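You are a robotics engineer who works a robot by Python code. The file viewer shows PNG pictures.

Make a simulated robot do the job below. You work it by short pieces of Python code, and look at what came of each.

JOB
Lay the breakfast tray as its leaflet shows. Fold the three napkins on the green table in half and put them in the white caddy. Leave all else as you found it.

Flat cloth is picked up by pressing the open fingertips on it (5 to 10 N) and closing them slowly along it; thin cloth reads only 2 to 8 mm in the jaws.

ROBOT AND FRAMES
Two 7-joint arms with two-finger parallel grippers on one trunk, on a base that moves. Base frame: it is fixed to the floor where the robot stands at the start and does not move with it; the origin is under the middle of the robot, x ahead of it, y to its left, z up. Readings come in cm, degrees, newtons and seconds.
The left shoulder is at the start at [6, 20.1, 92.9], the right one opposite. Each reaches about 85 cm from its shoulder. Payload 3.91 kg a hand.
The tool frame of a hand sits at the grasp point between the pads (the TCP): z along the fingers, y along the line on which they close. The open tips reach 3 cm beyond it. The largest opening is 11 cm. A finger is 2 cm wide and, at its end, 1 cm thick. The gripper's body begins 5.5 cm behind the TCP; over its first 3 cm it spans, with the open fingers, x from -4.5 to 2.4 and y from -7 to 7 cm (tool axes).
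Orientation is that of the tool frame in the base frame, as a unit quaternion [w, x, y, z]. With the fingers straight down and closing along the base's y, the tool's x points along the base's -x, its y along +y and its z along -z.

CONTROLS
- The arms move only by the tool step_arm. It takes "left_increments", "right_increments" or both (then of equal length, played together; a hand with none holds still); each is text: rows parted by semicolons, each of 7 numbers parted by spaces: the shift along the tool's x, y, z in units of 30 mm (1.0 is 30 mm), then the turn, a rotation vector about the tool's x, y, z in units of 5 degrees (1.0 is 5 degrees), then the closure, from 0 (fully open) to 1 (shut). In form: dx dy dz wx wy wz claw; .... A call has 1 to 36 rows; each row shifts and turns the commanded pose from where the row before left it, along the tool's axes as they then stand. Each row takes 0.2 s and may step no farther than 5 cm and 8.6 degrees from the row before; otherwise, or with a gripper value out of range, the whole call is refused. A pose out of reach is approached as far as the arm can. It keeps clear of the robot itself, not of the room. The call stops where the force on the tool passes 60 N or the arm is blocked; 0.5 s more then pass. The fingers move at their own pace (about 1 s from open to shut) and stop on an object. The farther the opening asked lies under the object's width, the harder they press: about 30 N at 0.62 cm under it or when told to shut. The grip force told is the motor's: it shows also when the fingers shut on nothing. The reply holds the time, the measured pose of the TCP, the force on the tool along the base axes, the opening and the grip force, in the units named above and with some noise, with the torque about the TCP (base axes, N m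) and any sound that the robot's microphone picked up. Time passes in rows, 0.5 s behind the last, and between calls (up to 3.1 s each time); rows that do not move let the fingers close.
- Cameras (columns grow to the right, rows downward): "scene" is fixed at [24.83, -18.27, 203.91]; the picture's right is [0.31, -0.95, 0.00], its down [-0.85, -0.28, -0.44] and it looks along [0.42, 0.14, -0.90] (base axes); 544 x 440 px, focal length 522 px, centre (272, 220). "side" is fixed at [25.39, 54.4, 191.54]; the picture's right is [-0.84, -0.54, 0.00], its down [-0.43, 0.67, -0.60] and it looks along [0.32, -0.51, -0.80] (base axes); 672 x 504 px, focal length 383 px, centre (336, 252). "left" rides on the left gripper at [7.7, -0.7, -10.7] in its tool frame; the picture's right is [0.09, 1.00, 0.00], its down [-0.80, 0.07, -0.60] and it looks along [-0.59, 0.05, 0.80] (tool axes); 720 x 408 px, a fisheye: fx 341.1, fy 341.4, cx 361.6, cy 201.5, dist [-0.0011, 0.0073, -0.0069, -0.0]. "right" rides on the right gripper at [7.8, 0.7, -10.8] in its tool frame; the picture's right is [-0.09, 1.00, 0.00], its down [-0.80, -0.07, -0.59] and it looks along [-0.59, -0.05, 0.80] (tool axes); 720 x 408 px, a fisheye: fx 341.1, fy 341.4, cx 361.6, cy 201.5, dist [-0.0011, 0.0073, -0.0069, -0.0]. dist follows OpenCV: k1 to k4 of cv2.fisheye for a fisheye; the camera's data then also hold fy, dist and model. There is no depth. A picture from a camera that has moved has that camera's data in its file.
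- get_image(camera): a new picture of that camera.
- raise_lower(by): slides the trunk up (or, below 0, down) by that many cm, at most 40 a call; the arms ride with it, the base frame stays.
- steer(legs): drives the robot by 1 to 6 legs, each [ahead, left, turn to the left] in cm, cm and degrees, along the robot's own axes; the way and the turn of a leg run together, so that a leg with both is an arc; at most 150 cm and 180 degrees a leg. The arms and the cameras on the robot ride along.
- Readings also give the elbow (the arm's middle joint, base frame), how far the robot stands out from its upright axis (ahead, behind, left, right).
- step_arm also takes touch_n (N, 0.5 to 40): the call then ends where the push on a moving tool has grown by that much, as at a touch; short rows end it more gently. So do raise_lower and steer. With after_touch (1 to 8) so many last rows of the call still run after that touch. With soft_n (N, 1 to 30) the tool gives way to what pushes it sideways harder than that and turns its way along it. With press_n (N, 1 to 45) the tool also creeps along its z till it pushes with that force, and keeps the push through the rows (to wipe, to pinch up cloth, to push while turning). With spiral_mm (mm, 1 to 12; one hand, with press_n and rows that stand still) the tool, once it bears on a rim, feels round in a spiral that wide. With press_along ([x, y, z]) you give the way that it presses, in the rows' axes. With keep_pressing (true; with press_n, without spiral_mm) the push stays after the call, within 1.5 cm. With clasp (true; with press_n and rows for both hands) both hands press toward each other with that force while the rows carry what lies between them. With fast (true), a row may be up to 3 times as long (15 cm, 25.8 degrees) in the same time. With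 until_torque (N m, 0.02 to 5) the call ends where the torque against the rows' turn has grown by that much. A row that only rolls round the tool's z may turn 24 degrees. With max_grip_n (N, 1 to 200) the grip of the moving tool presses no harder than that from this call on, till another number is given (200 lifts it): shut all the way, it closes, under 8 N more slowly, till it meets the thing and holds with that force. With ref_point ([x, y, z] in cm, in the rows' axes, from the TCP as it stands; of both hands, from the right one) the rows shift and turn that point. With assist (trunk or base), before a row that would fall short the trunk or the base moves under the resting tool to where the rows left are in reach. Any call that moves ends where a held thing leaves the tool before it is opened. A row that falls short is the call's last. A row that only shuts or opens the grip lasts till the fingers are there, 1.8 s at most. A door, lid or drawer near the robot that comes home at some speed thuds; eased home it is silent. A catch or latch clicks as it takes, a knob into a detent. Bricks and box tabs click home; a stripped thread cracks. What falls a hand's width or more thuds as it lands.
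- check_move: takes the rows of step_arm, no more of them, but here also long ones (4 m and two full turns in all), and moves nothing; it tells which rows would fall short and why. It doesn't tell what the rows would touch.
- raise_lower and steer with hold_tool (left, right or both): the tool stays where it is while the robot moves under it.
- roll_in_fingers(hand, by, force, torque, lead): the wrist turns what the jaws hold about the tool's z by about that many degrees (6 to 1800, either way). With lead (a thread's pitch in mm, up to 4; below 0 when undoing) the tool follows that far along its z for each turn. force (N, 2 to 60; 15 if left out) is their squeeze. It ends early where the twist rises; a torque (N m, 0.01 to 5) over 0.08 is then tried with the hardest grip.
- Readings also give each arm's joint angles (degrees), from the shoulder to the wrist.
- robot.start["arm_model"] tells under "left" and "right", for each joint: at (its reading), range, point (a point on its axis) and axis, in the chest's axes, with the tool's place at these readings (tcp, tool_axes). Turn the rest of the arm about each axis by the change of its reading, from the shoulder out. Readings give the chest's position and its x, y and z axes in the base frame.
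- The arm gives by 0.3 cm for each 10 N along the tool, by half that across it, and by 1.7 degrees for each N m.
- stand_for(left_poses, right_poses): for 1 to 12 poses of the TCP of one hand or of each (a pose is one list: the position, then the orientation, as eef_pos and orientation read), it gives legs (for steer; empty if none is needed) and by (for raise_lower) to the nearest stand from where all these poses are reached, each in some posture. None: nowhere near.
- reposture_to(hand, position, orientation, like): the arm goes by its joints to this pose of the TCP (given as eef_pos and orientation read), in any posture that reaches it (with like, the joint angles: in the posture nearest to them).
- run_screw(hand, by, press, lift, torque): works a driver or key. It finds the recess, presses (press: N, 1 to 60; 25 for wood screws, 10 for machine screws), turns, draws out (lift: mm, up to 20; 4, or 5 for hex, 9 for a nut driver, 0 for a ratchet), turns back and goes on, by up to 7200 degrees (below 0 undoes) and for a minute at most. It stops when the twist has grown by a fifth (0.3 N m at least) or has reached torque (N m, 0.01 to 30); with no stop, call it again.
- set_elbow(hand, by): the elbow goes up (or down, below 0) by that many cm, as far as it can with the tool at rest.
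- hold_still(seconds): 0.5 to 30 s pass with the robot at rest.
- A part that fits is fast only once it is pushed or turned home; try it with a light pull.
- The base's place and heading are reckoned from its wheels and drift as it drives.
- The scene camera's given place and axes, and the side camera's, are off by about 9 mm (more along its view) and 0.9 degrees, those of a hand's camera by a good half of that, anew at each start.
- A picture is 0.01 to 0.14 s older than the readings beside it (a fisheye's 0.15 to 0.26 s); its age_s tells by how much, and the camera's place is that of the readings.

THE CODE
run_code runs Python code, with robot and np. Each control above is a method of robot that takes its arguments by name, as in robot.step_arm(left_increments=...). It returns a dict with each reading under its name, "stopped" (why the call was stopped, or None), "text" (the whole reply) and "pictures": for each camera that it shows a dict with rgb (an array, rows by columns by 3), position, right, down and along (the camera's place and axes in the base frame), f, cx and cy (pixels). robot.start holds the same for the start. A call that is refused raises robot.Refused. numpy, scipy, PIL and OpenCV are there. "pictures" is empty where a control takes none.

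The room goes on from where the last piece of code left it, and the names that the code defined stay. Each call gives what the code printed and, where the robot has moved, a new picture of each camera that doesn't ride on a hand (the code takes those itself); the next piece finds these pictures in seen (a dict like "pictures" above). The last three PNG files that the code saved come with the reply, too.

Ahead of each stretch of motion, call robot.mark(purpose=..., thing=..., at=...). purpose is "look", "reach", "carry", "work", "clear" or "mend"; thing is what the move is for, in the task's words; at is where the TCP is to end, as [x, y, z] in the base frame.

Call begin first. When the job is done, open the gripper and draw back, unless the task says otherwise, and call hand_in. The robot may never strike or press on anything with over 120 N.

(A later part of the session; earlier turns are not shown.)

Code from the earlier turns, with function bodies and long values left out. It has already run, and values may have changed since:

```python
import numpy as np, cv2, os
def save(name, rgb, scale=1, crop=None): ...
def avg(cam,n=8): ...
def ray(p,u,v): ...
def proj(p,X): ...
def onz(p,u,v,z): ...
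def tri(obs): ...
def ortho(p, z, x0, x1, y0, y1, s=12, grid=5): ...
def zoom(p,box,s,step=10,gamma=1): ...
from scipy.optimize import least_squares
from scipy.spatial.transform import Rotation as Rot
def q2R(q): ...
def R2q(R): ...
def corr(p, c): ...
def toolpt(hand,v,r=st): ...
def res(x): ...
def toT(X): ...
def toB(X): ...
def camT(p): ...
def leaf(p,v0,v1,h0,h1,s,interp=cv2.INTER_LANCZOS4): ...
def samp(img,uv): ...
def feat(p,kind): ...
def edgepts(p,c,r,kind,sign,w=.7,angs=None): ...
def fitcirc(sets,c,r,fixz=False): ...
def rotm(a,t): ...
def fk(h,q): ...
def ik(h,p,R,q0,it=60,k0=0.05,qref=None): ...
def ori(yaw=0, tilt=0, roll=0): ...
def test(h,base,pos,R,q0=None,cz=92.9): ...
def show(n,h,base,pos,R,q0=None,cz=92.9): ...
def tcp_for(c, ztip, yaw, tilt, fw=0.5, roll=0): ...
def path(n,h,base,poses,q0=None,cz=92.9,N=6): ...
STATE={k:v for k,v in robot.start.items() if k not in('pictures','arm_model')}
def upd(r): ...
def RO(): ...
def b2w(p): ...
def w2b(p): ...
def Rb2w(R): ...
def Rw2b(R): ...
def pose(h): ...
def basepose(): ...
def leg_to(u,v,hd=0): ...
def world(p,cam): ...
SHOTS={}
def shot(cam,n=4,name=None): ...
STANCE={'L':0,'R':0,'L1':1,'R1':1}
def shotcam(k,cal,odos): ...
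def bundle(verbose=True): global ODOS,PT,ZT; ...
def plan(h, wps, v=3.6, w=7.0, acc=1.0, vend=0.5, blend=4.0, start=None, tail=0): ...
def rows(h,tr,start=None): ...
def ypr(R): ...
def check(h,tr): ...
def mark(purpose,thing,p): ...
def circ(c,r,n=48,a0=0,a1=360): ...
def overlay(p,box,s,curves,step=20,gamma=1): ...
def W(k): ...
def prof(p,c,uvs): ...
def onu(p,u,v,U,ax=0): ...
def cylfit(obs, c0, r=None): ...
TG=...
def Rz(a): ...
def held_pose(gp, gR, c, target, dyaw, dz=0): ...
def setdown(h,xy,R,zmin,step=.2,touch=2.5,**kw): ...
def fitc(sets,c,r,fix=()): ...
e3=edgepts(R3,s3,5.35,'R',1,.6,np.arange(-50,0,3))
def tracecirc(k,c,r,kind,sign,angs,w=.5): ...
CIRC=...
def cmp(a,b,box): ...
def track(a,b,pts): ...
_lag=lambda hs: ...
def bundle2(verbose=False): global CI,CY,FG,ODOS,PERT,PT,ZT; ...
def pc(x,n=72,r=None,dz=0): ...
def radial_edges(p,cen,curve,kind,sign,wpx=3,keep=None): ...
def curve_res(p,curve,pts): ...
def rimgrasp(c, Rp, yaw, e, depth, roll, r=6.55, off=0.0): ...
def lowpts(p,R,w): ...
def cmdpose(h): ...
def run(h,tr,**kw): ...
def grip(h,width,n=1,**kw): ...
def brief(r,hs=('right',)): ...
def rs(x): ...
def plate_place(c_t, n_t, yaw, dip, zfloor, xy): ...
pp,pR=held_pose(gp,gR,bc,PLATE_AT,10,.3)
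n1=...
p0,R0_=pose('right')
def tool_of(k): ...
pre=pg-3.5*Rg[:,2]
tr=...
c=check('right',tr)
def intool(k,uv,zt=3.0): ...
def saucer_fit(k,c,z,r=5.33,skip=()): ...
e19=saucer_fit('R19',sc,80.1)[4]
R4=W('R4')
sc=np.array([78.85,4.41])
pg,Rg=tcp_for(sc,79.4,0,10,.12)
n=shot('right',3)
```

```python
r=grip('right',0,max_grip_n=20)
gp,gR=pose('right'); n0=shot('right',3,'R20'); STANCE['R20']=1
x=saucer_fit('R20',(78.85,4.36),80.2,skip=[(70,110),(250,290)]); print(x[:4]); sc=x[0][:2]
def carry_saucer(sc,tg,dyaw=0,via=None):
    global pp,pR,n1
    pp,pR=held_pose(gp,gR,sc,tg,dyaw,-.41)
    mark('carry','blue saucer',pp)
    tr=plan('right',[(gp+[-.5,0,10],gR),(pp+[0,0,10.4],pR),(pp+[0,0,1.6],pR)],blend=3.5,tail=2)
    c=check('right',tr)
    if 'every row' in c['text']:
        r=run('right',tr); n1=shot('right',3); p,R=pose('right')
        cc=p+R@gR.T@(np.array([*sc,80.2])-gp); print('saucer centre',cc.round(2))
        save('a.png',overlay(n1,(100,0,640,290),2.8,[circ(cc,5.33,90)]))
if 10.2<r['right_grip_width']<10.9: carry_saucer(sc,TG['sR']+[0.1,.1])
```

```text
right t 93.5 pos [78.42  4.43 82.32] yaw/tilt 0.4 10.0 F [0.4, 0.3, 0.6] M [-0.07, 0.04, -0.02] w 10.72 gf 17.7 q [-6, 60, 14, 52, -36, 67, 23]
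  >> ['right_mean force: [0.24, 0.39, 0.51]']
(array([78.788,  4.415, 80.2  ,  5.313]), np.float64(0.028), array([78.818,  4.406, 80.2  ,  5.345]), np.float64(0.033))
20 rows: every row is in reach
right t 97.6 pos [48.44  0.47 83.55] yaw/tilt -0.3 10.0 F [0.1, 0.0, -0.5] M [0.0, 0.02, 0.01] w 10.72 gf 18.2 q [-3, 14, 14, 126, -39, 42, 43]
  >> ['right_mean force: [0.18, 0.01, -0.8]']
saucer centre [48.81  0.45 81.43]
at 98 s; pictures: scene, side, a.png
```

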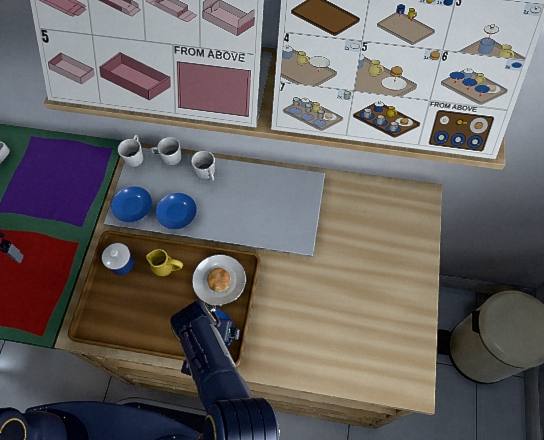

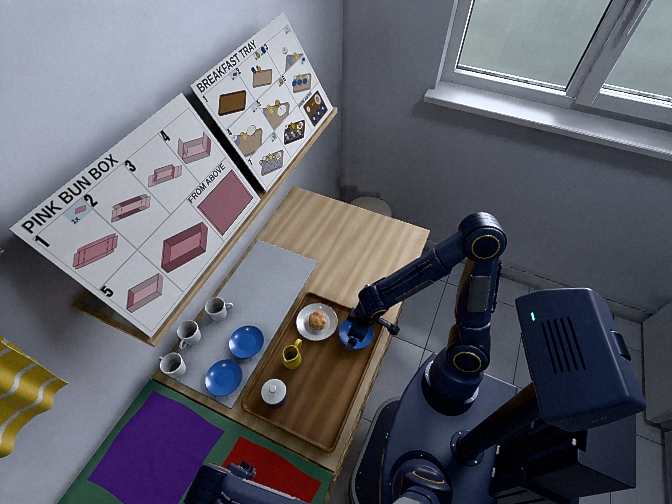

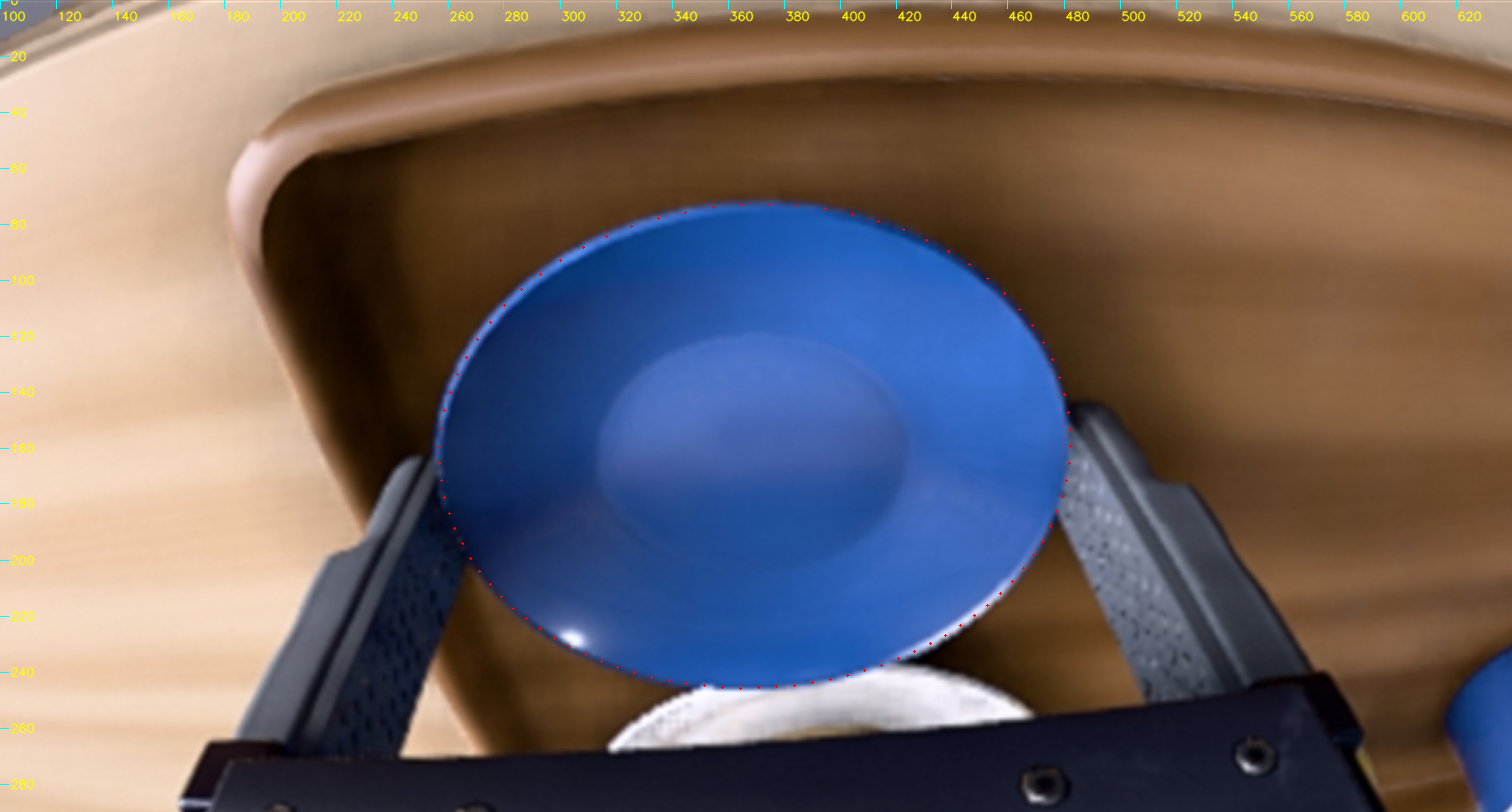

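```python
x=saucer_fit('R19',(78.9,16.7),80.2,skip=[(0,110),(270,360)]); print('saucer2',x[:4])
x2=saucer_fit('R13',(79,16.6),80.2,skip=[(150,230)]); print(x2[:4])
def release_saucer():
    r=setdown('right',pp,pR,pp[2]-.4,touch=2.2); print(pose('right')[0]-pp)
    p0,R0_=cmdpose('right'); mark('clear','blue saucer',p0+[0,0,10])
    r=grip('right',11); p0,R0_=cmdpose('right')
    return [(p0+[0,0,z],R0_,0.) for z in (.3,.8,1.6)]
def to_saucer(t0,sc,yaw,tilt,key):
    global pg,Rg
    pg,Rg=tcp_for(sc,79.4,yaw,tilt,.12); pre=pg+[0,0,2.2]
    p0=t0[-1][0]
    tr=t0+plan('right',[(p0+[0,0,9.5],t0[-1][1]),(pre+[-.5,0,8],Rg),(pre,Rg)],start=t0[-1][:2],blend=3.5,tail=2)
    c=check('right',tr)
    if 'every row' in c['text']:
        mark('reach','blue saucer',pg); r=run('right',tr)
        n=shot('right',5,key); STANCE[key]=1
        save('a.png',overlay(n,(160,0,580,280),3.6,[circ([*sc,80.2],5.33,90)]))
t0=release_saucer()
to_saucer(t0,np.array([78.85,16.72]),0,12,'R21')
x=saucer_fit('R21',(78.85,16.72),80.2); print(x[:4])
```

```text
saucer2 (array([78.768, 16.53 , 80.2  ,  5.255]), np.float64(0.039), array([78.829, 16.554, 80.2  ,  5.304]), np.float64(0.035))
(array([78.766, 16.649, 80.2  ,  5.382]), np.float64(0.038), array([78.792, 16.664, 80.2  ,  5.461]), np.float64(0.094))
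right t 100.4 pos [48.49  0.58 81.9 ] yaw/tilt 0.4 10.0 F [0.2, 0.0, -0.5] M [-0.01, 0.04, 0.01] w 10.72 gf 17.5 q [-4, 17, 12, 127, -42, 40, 46]
  >> ["stopped in row 11 (right hand): the force on the tool changed by as much as was asked; the commanded pose now lies on the row's line, as far along as the tool got"]
[-0.01751943  0.08361366 -0.01      ]
right t 100.9 pos [48.5   0.48 81.85] yaw/tilt -0.2 9.9 F [0.3, 0.1, 0.3] M [-0.01, 0.05, 0.0] w 10.99 gf 0.0 q [-4, 17, 12, 127, -42, 39, 46]
  >> ['right_mean force: [0.05, 0.45, 0.5]']
23 rows: every row is in reach
right t 106.1 pos [78.38 16.68 84.65] yaw/tilt 1.3 11.9 F [0.3, 0.1, 0.1] M [-0.01, 0.04, 0.0] w 10.99 gf 0.0 q [-18, 67, 15, 41, -38, 73, 32]
  >> ['right_mean force: [0.26, 0.01, 0.07]']
(array([78.872, 16.589, 80.2  ,  5.331]), np.float64(0.026), array([78.887, 16.492, 80.2  ,  5.315]), np.float64(0.061))
at 106 s; pictures: scene, side, a.png
```

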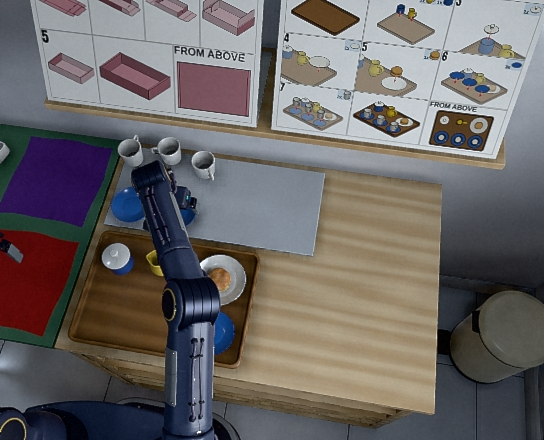

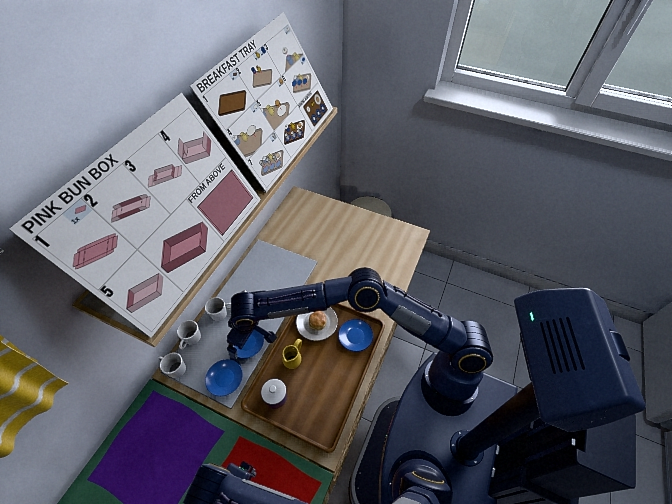

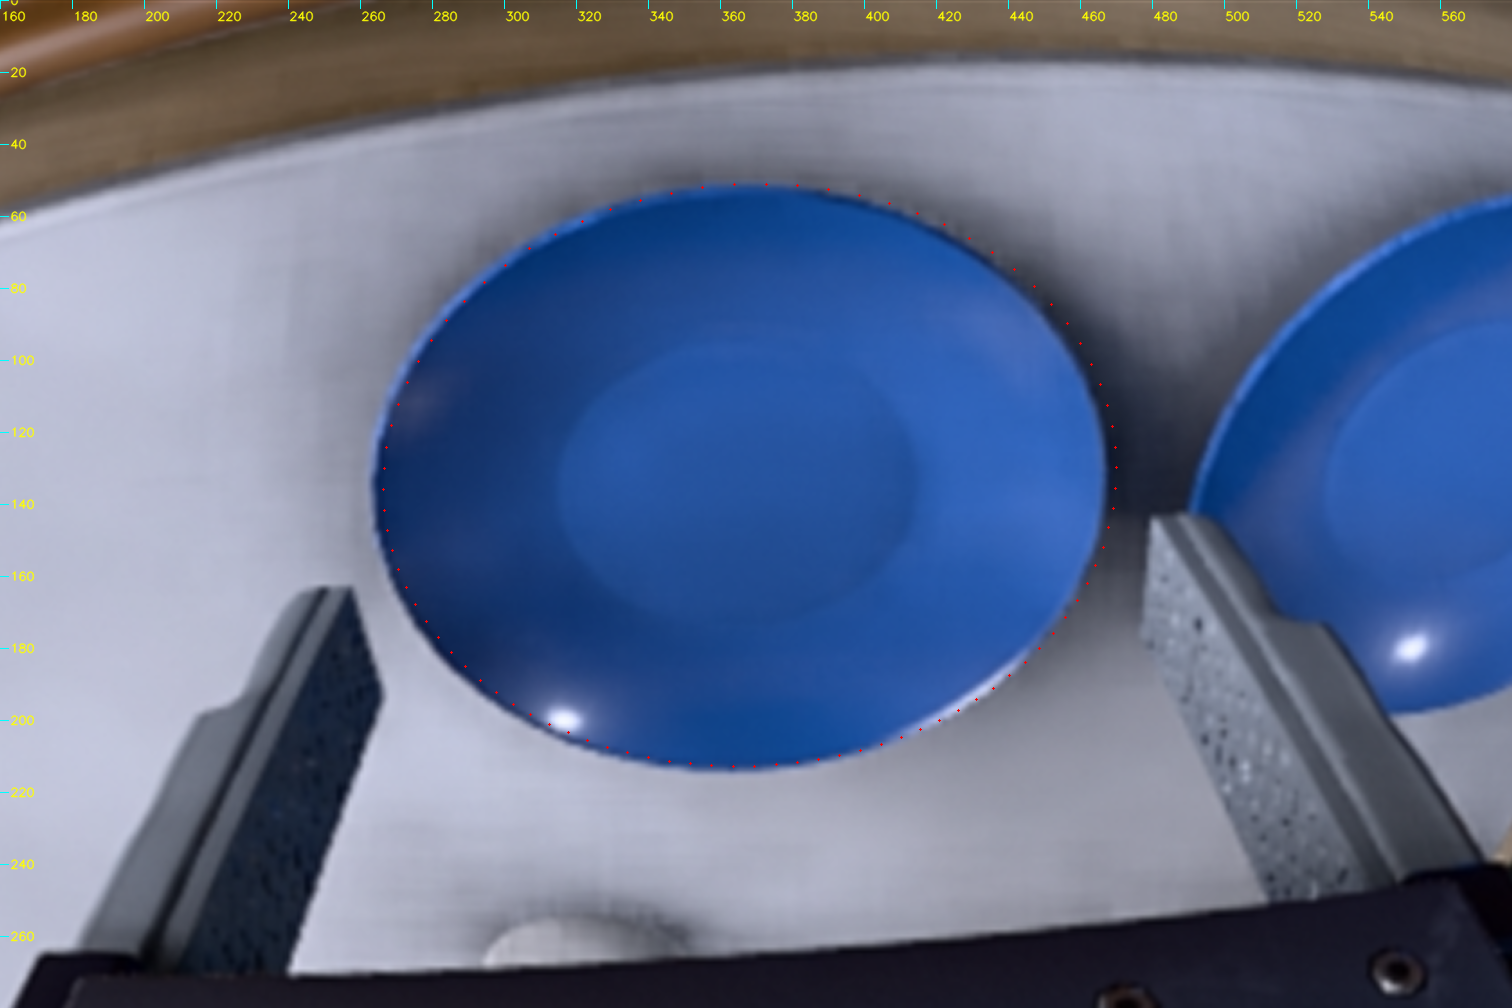

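```python
def down_saucer(c,yaw,tilt,key):
    global gp,gR,sc,pg,Rg
    pg,Rg=tcp_for(c,79.4,yaw,tilt,.12); pg=pg+.02*Rg[:,1]
    r=run('right',plan('right',[(pg+[0,0,1.6],Rg),(pg,Rg)],v=.5,blend=.4,vend=.3,tail=2),touch_n=2.5); print(pg)
    n=shot('right',3,key); STANCE[key]=1
    e=saucer_fit(key,c,80.2,skip=[((70+yaw)%360,(110+yaw)%360),(250+yaw,290+yaw)]); print(e[:2])
    s=least_squares(lambda y:curve_res(n,pc([*y[:3],5.33,*y[3:]],180),e[4]),[*c,80.2,0,0],loss='soft_l1',f_scale=.5); print('pose',s.x.round(2))
    save('a.png',overlay(n,(200,40,540,280),4.4,[circ([*c,80.2],5.33,90)]))
    return r,s.x
r,y=down_saucer(np.array([78.87,16.59]),0,12,'R22')
```

```text
right t 107.7 pos [78.39 16.6  82.38] yaw/tilt 1.3 11.9 F [0.0, 0.1, 0.5] M [-0.02, 0.02, 0.0] w 10.99 gf 0.1 q [-17, 68, 15, 43, -39, 70, 33]
  >> ['right_mean force: [0.12, 0.22, 0.18]']
[78.36626493 16.61       82.3344428 ]
(array([78.854, 16.571, 80.2  ,  5.326]), np.float64(0.033))
pose [78.95 16.59 80.07 -1.13 -0.62]
at 108 s; pictures: scene, side, a.png
```

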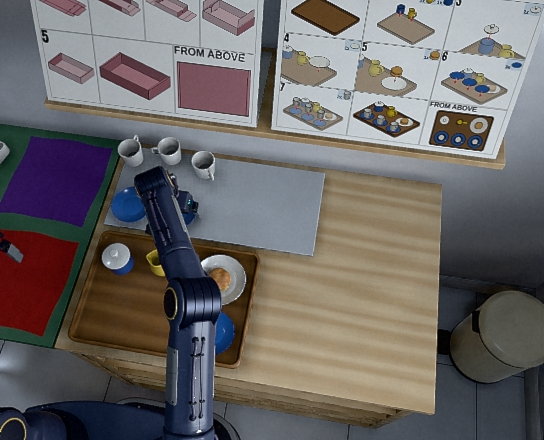

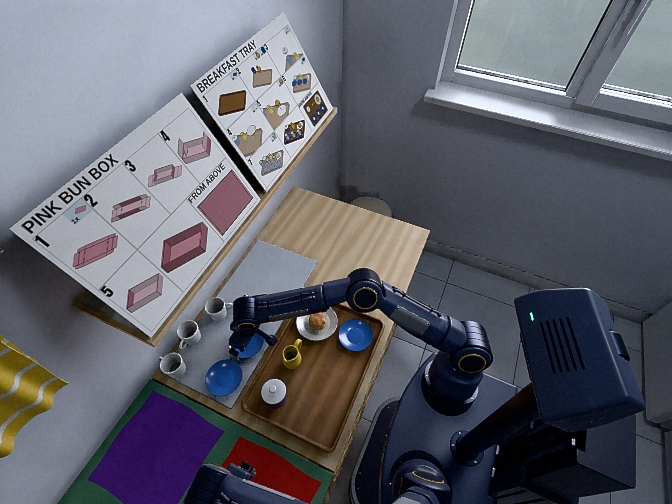

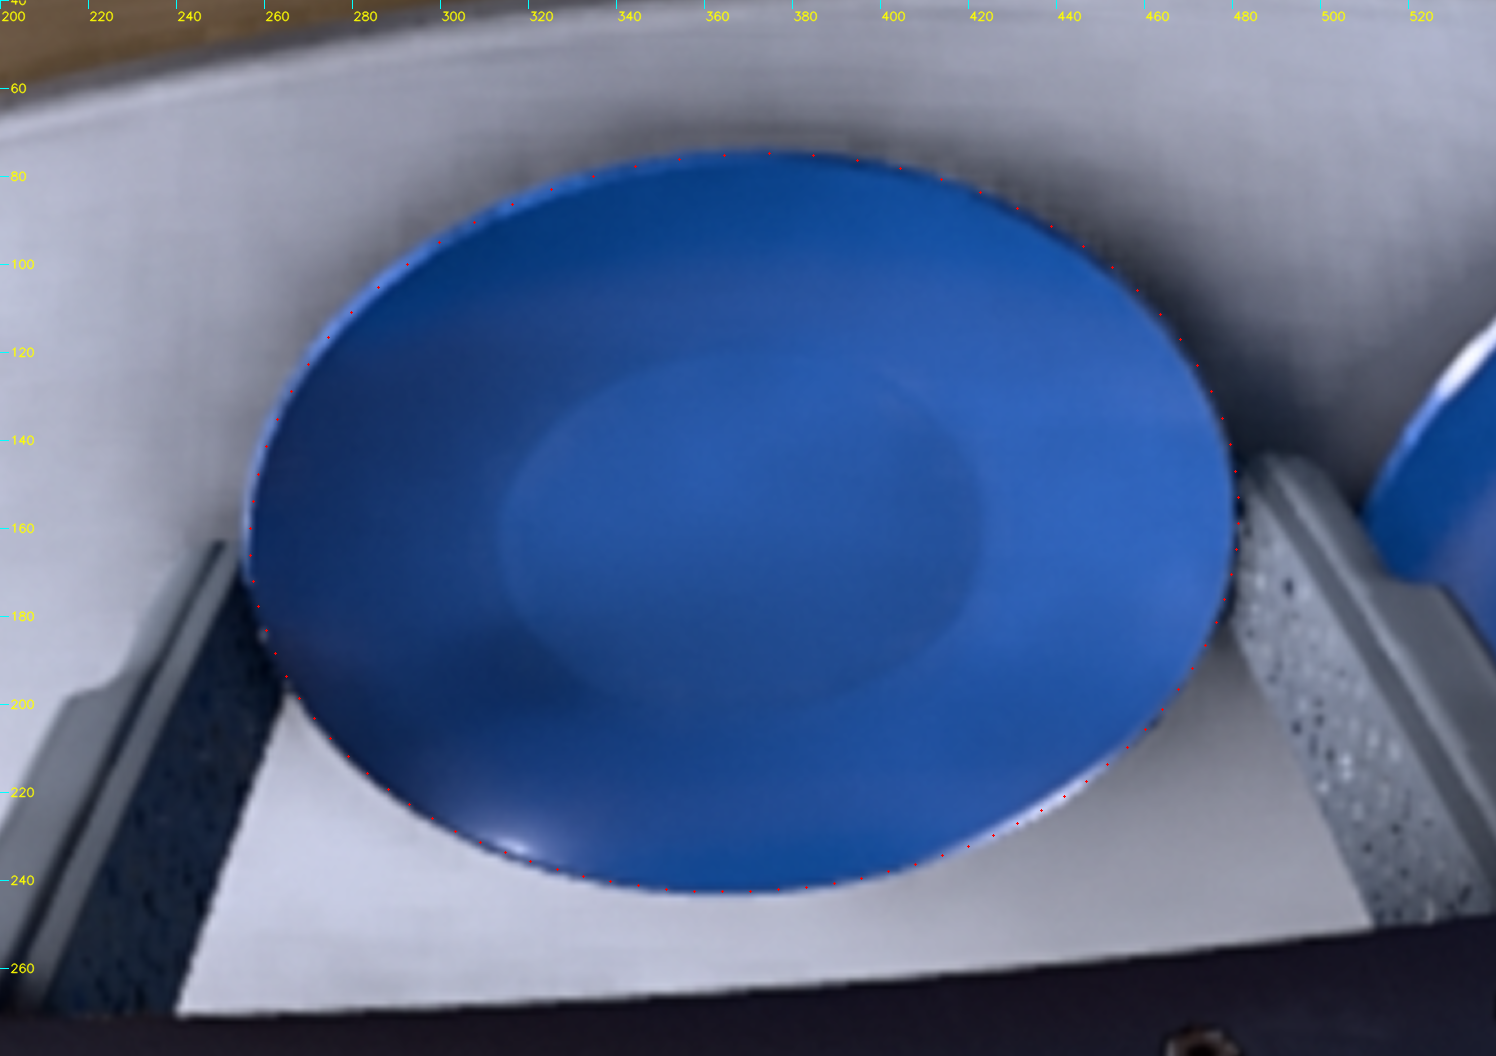

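```python
r=grip('right',0,max_grip_n=20); gp,gR=pose('right')
if 10.2<r['right_grip_width']<10.9: carry_saucer(np.array([78.85,16.59]),TG['sM']+[0.05,0])
x=saucer_fit('R21',(78.85,28.9),80.2,skip=[(0,110),(270,360)]); print('saucer1',x[:4])
```

```text
right t 108.8 pos [78.42 16.59 82.39] yaw/tilt 1.2 12.1 F [-0.2, 0.1, 0.2] M [0.01, 0.06, 0.01] w 10.72 gf 18.0 q [-17, 68, 15, 43, -39, 70, 33]
  >> ['right_mean force: [-0.04, 0.07, 0.26]']
20 rows: every row is in reach
right t 110.6 pos [71.03 15.77 92.41] yaw/tilt 0.6 12.1 F [-0.2, 0.3, 0.2] M [-0.04, -0.02, 0.0] w 8.92 gf 0.0 q [-20, 49, 15, 61, -36, 73, 38]
  >> ['stopped in row 7 (right hand): the held thing left the tool; the commanded pose is now the measured one']
saucer centre [71.46 15.77 90.22]
saucer1 (array([78.743, 28.713, 80.2  ,  5.209]), np.float64(0.03), array([78.808, 28.745, 80.2  ,  5.253]), np.float64(0.029))
at 111 s; pictures: scene, side, a.png
```

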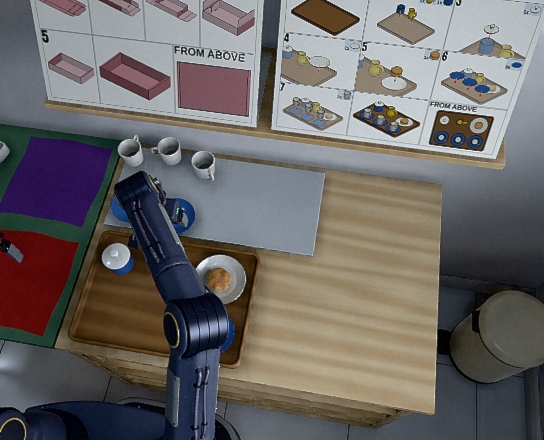

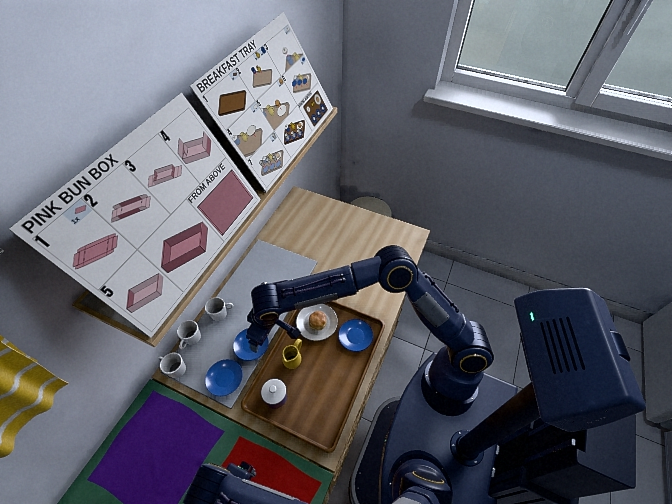

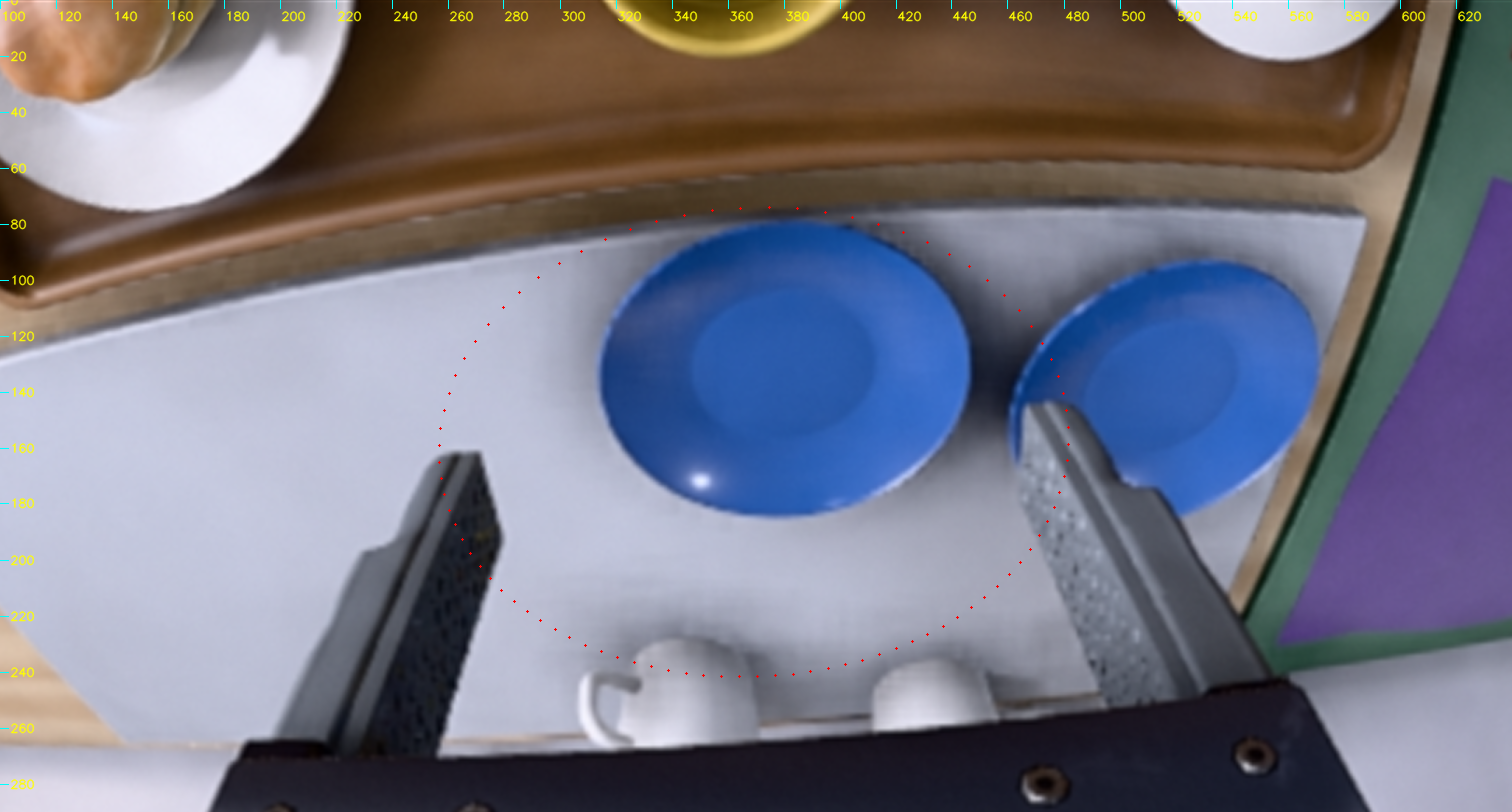

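```python
print(STATE['text'][-400:])
n=shot('right',3,'R23'); STANCE['R23']=1
x=saucer_fit('R23',(77.3,16.6),80.2); print(x[:4]); x=saucer_fit('R23',x[0][:2],80.2); print(x[:4])
print('s1',saucer_fit('R23',(78.85,28.9),80.2,skip=[(250,340)])[:2])
sc=x[0][:2].copy()
pg,Rg=tcp_for(sc,78.95,0,6,.1); print(pg)
tr=plan('right',[(pg+[-.3,0,6],Rg,11),(pg+[0,0,2.6],Rg)],blend=2.5,tail=2)
check('right',tr+plan('right',[(pg,Rg)],start=tr[-1][:2]))
```

```text
he tool's z of: [170.0, -220.0]
trunk travel left (down, up): [-37.2, 21.8]
robot x, y, heading: [9.04, 19.16, 7.8]
stands out: [62.0, 29.0, 44.0, 29.0]
chest position: [9.32, 18.96, 92.83]
chest axes: [[0.9915, 0.1302, -0.0023], [-0.1302, 0.9915, -0.0009], [0.0022, 0.0012, 1.0]]
stops so far: 1
stopped in row 7 (right hand): the held thing left the tool; the commanded pose is now the measured one
(array([77.242, 16.634, 80.2  ,  5.332]), np.float64(0.035), array([77.27 , 16.574, 80.2  ,  5.346]), np.float64(0.039))
(array([77.243, 16.635, 80.2  ,  5.333]), np.float64(0.033), array([77.27 , 16.571, 80.2  ,  5.345]), np.float64(0.039))
s1 (array([78.885, 28.787, 80.2  ,  5.294]), np.float64(0.026))
[77.02941461 16.635      81.93356569]
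12 rows: every row is in reach
at 113 s; pictures: scene, side
```

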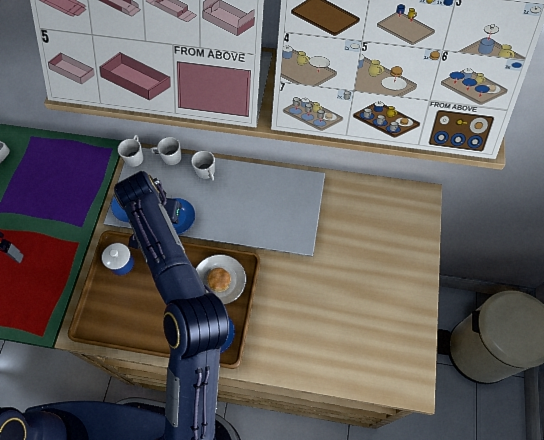

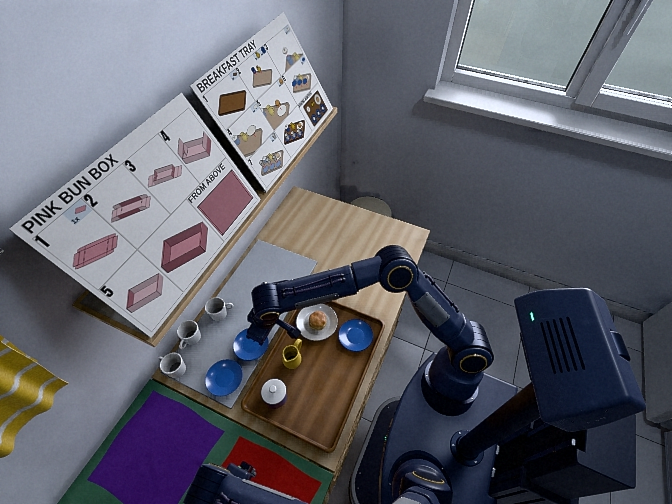

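```python
mark('mend','blue saucer',pg)
r=run('right',plan('right',[(pg+[-.3,0,6],Rg,11),(pg+[0,0,2.6],Rg)],v=2.5,blend=2.5,tail=3))
n=shot('right',5,'R24'); STANCE['R24']=1
x=saucer_fit('R24',sc,80.2); print(x[:4])
e=saucer_fit('R24',x[0][:2],80.2)[4]; e2=saucer_fit('R23',sc,80.2)[4]; print(fitc([(W('R24'),e),(W('R23'),e2)],(*sc,80.2),5.33))
save('a.png',overlay(n,(160,0,580,280),3.6,[circ([*sc,80.2],5.33,90)]))
```

```text
right t 115.6 pos [77.04 16.61 84.51] yaw/tilt -2.0 5.9 F [-0.1, -0.2, 0.4] M [0.01, -0.01, 0.01] w 10.99 gf 0.1 q [-18, 69, 14, 37, -34, 80, 29]
  >> ['right_mean force: [-0.09, -0.03, 0.17]']
(array([77.195, 16.63 , 80.2  ,  5.328]), np.float64(0.024), array([77.224, 16.583, 80.2  ,  5.333]), np.float64(0.038))
(array([77.099, 16.634, 80.364,  5.279]), np.float64(0.034))
at 116 s; pictures: scene, side, a.png
```

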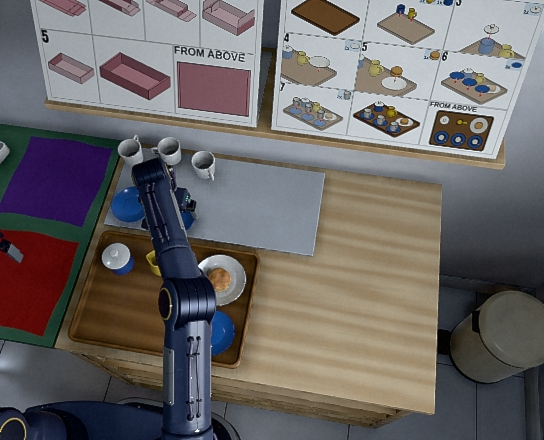

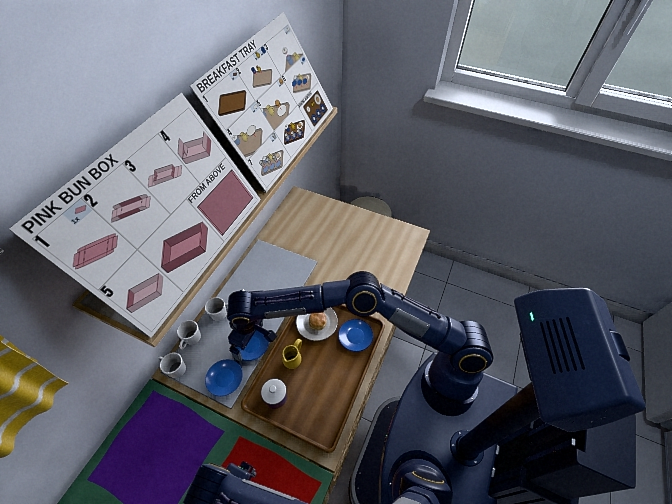

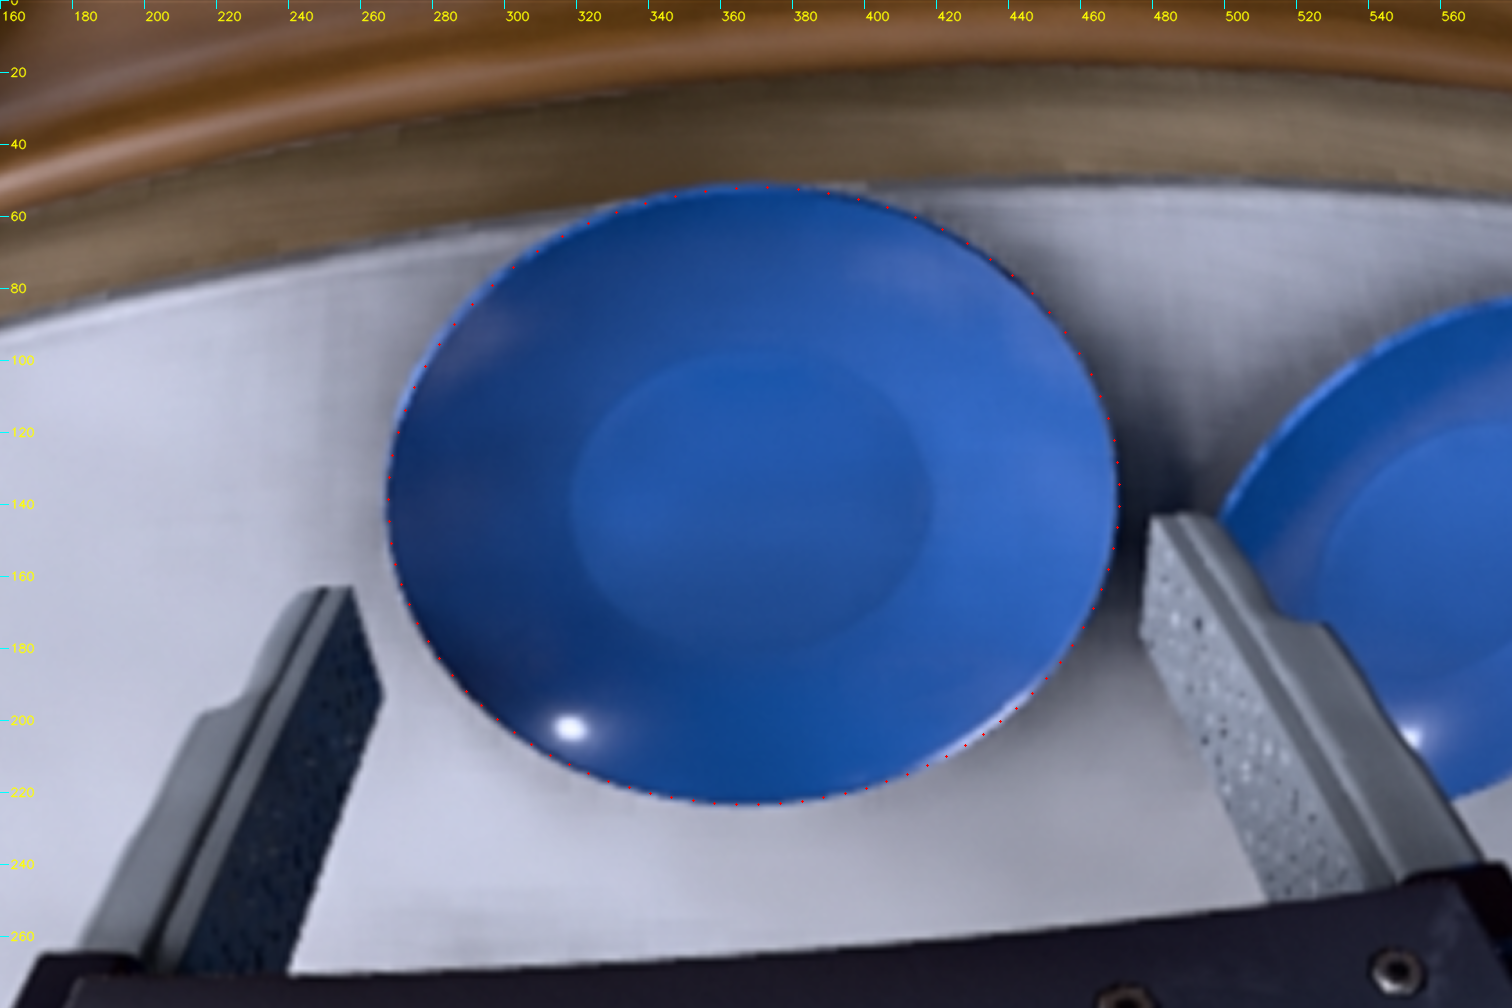

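```python
def down_saucer(c,yaw,tilt,key,ztip=78.5):
    global pg,Rg
    pg,Rg=tcp_for(c,ztip,yaw,tilt,.1); pg=pg+.02*Rg[:,1]; p,_=pose('right')
    zs=list(np.arange(p[2]-.4,pg[2]+1,-.4))+list(np.arange(pg[2]+.85,pg[2]-.01,-.15))
    r=run('right',[(np.array([pg[0],pg[1],z]),Rg,0.) for z in zs],touch_n=2.5); print(pg)
    n=shot('right',3,key); STANCE[key]=1
    e=saucer_fit(key,c,80.2,skip=[((60+yaw)%360,(120+yaw)%360),(240+yaw,300+yaw)]); print(e[:2])
    s=least_squares(lambda y:curve_res(n,pc([*y[:3],5.33,*y[3:]],180),e[4]),[*c,80.2,0,0],loss='soft_l1',f_scale=.5); print('pose',s.x.round(2))
    save('a.png',overlay(n,(200,40,540,280),4.4,[circ([*c,80.2],5.33,90)]))
    return r,s.x
sc=np.array([77.18,16.63]); r,y=down_saucer(sc,0,6,'R25')
```

```text
right t 118.1 pos [76.99 16.66 82.15] yaw/tilt -0.9 5.9 F [-0.1, 0.3, 0.8] M [-0.02, 0.02, 0.01] w 10.99 gf 0.1 q [-18, 70, 13, 39, -34, 77, 30]
  >> ["stopped in row 10 (right hand): the force on the tool changed by as much as was asked; the commanded pose now lies on the row's line, as far along as the tool got"]
[76.96641461 16.65       81.48356569]
(array([77.179, 16.521, 80.2  ,  5.333]), np.float64(0.018))
pose [77.28 16.55 79.98 -0.95 -1.57]
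at 118 s; pictures: scene, side, a.png
```

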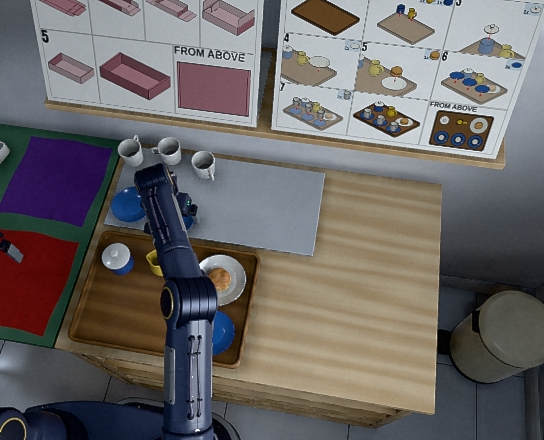

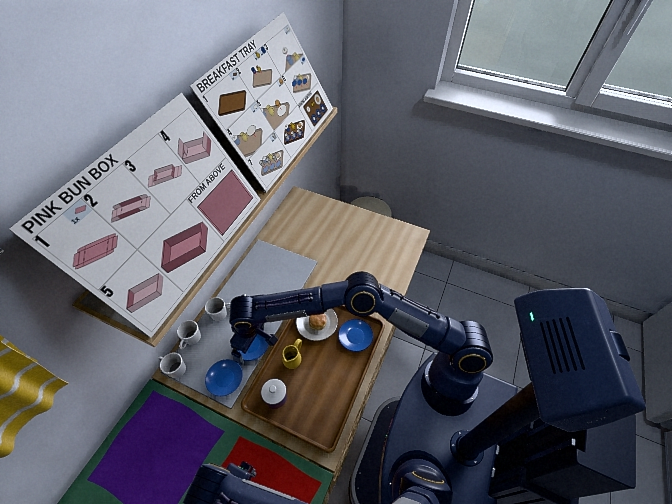

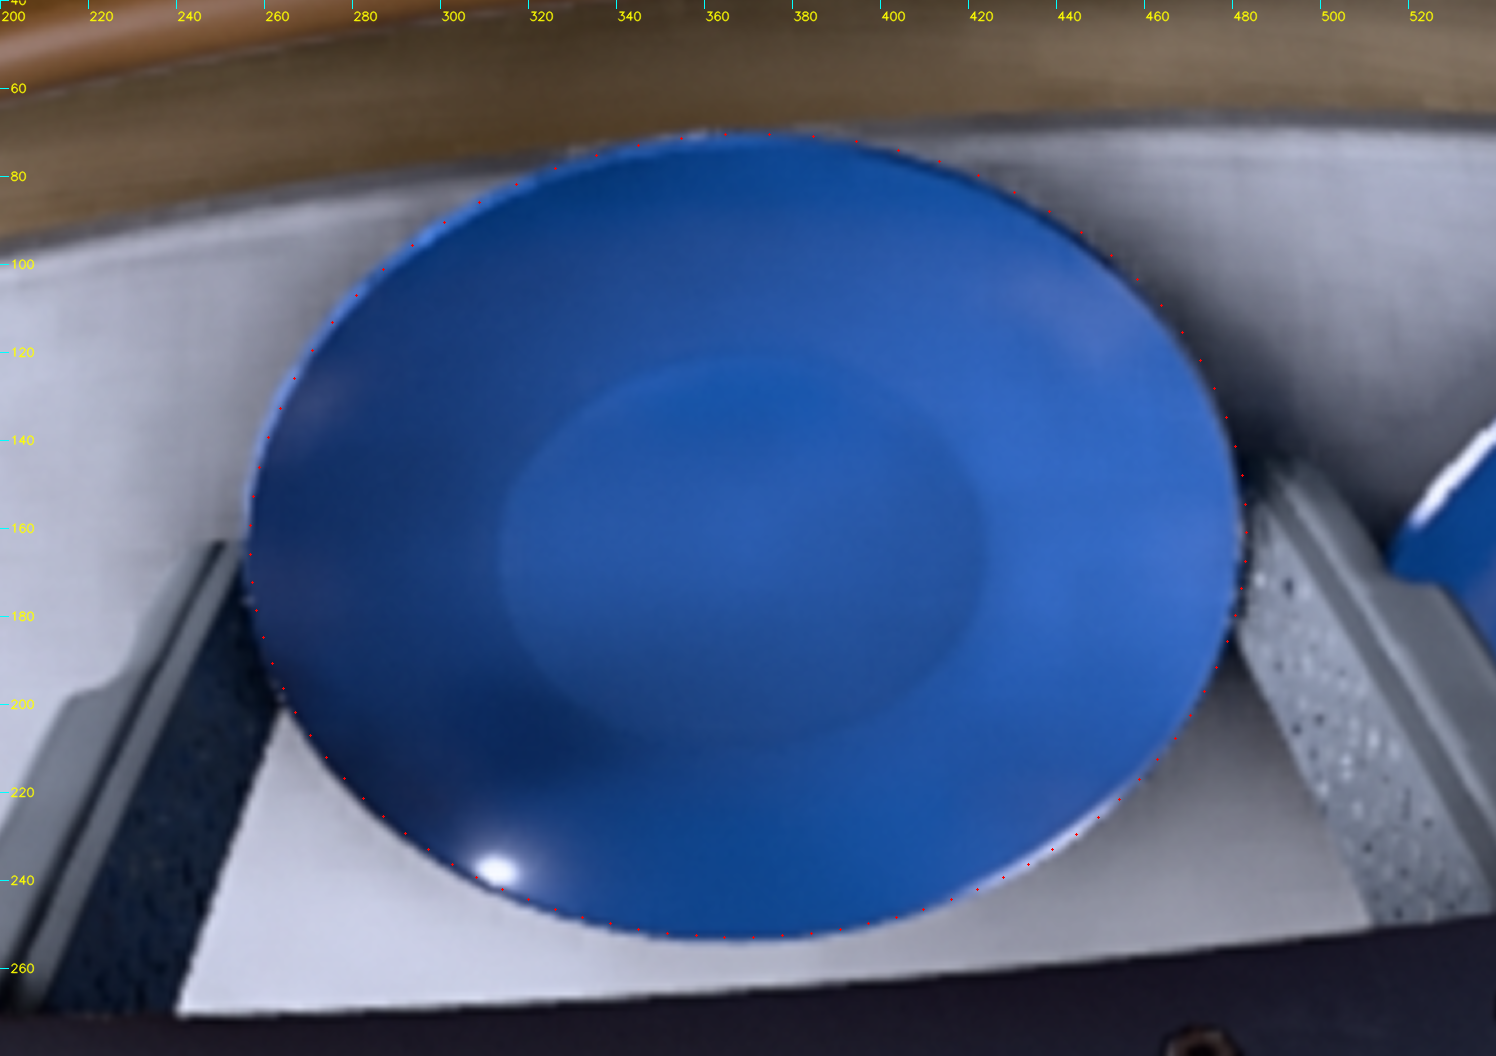

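```python
def inhand(key,c0=None):
    n=W(key); p,R=tool_of(key); c=p+R@np.array([0,0,1.95])
    e=saucer_fit(key,c[:2],c[2],skip=[(62,118),(242,298)])[4]
    s=least_squares(lambda y:curve_res(n,pc([*y[:3],5.33,*y[3:]],180),e),[*c,0,0],loss='soft_l1',f_scale=.5); y=s.x
    nn=Rot.from_rotvec(np.radians([y[3],y[4],0])).as_matrix()[:,2]
    print(key,'centre in tool',(R.T@(y[:3]-p)).round(2),'tilt',y[3:].round(1),'res',np.median(abs(s.fun)).round(2)); return y
p,R=pose('right'); p1=p+[0,-.05,.03]
r=run('right',[(p1,R,1.)]*2,max_grip_n=14); gp,gR=pose('right')
a=shot('right',3,'Ra'); STANCE['Ra']=1; inhand('Ra')
r=run('right',[(p1+[0,0,z],R,1.) for z in (.2,.5,.8,1,1,1)]); b=shot('right',3,'Rb'); STANCE['Rb']=1; inhand('Rb')
r=upd(robot.hold_still(seconds=1.0)); brief(r); c=shot('right',3,'Rc'); STANCE['Rc']=1; inhand('Rc')
save('a.png',np.vstack([np.hstack([zoom(q,(235,140,295,215),6,10) for q in (a,b,c)]),np.hstack([zoom(q,(450,130,510,205),6,10) for q in (a,b,c)])]))
```

```text
right t 119.3 pos [76.97 16.6  82.16] yaw/tilt -2.0 6.0 F [-0.1, -0.4, 0.2] M [0.03, -0.01, 0.0] w 10.74 gf 14.8 q [-18, 70, 13, 39, -34, 76, 30]
Ra centre in tool [-0.04 -0.07  2.16] tilt [-0.8 -1.3] res 0.39
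right t 120.8 pos [76.94 16.63 83.19] yaw/tilt -3.1 5.8 F [0.2, 0.4, -1.0] M [-0.05, 0.03, 0.0] w 10.72 gf 14.7 q [-18, 69, 13, 38, -34, 78, 30]
  >> ['right_mean force: [0.33, 0.48, -1.0]']
Rb centre in tool [-0.07  0.01  2.13] tilt [-1.5 -0.4] res 0.39
right t 121.8 pos [76.97 16.6  83.17] yaw/tilt -3.1 5.8 F [0.2, 0.4, -1.0] M [-0.06, 0.03, 0.0] w 10.72 gf 14.7 q [-18, 69, 13, 38, -34, 78, 30]
  >> ['right_mean force: [0.28, 0.33, -0.99]']
Rc centre in tool [-0.07  0.01  2.11] tilt [-1.5 -0.3] res 0.38
at 122 s; pictures: scene, side, a.png
```

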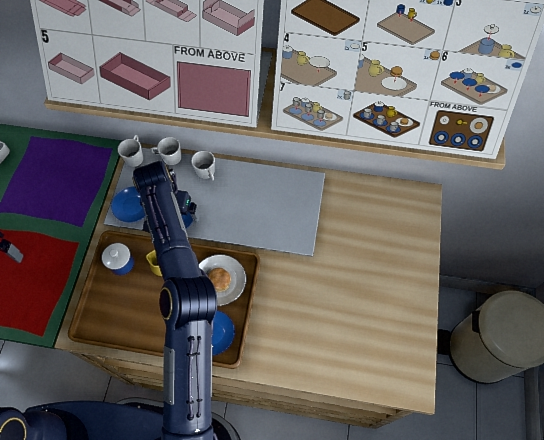

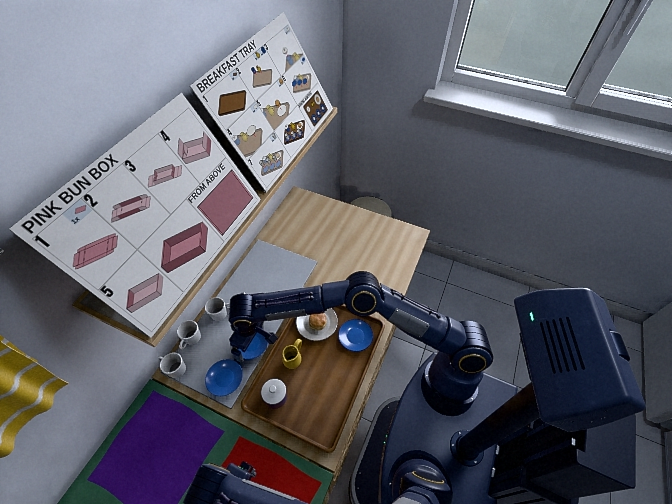

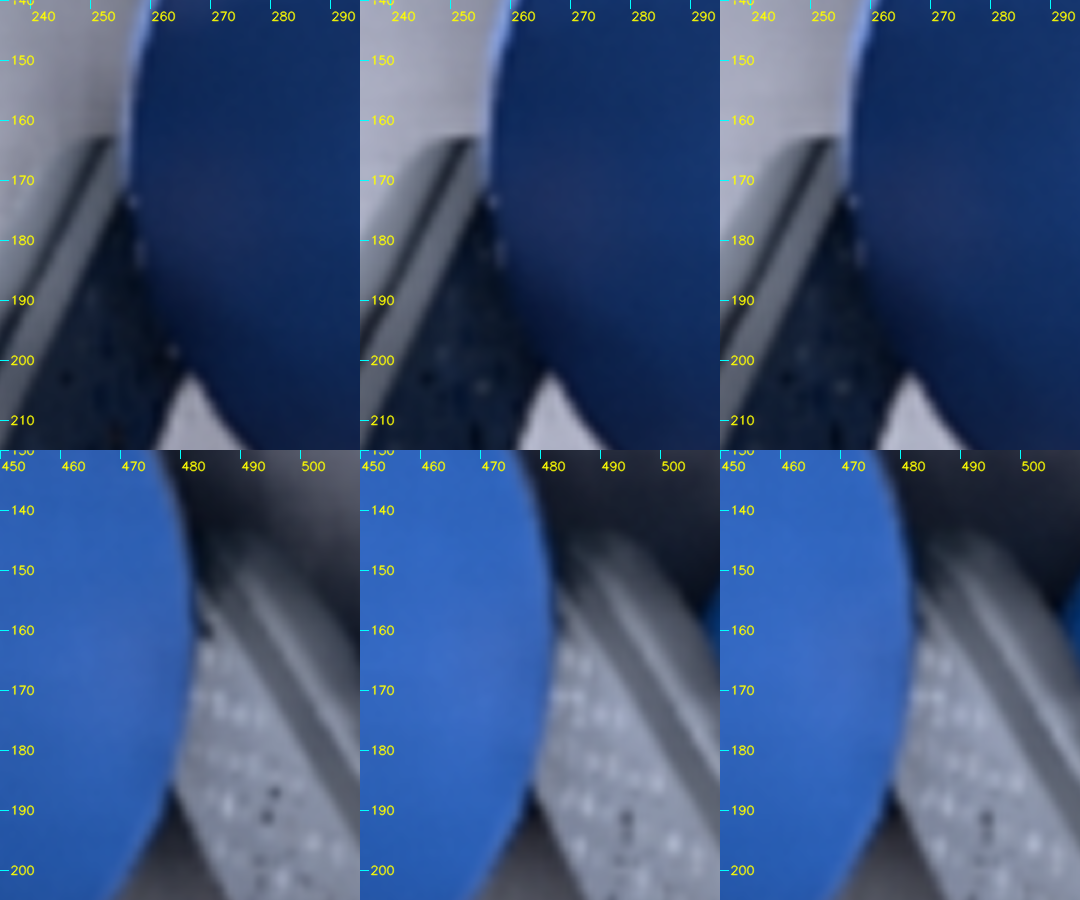

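```python
def carry_saucer(sc,tg,dyaw=0):
    global pp,pR,n1
    pp,pR=held_pose(gp,gR,sc,tg,dyaw,-.41)
    mark('carry','blue saucer',pp)
    tr=plan('right',[(gp+[-.5,0,8.8],gR),(pp+[0,0,9.2],pR),(pp+[0,0,1.3],pR)],v=2.4,acc=.35,blend=4,tail=1)
    c=check('right',tr)
    if 'every row' in c['text']:
        r=run('right',tr); n1=shot('right',3); p,R=pose('right')
        cc=p+R@gR.T@(np.array([*sc,80.2])-gp); print('saucer centre',cc.round(2))
        save('a.png',overlay(n1,(100,0,640,290),2.8,[circ(cc,5.33,90)]))
carry_saucer(np.array([77.2,16.57]),TG['sM']+[0.05,0])
```

```text
25 rows: every row is in reach
right t 127.2 pos [48.55 13.27 82.96] yaw/tilt -2.0 6.0 F [0.2, 0.2, -0.7] M [-0.03, 0.03, 0.01] w 10.72 gf 15.4 q [-24, 30, 13, 116, -36, 49, 61]
saucer centre [48.78 13.24 81.  ]
at 127 s; pictures: scene, side, a.png
```

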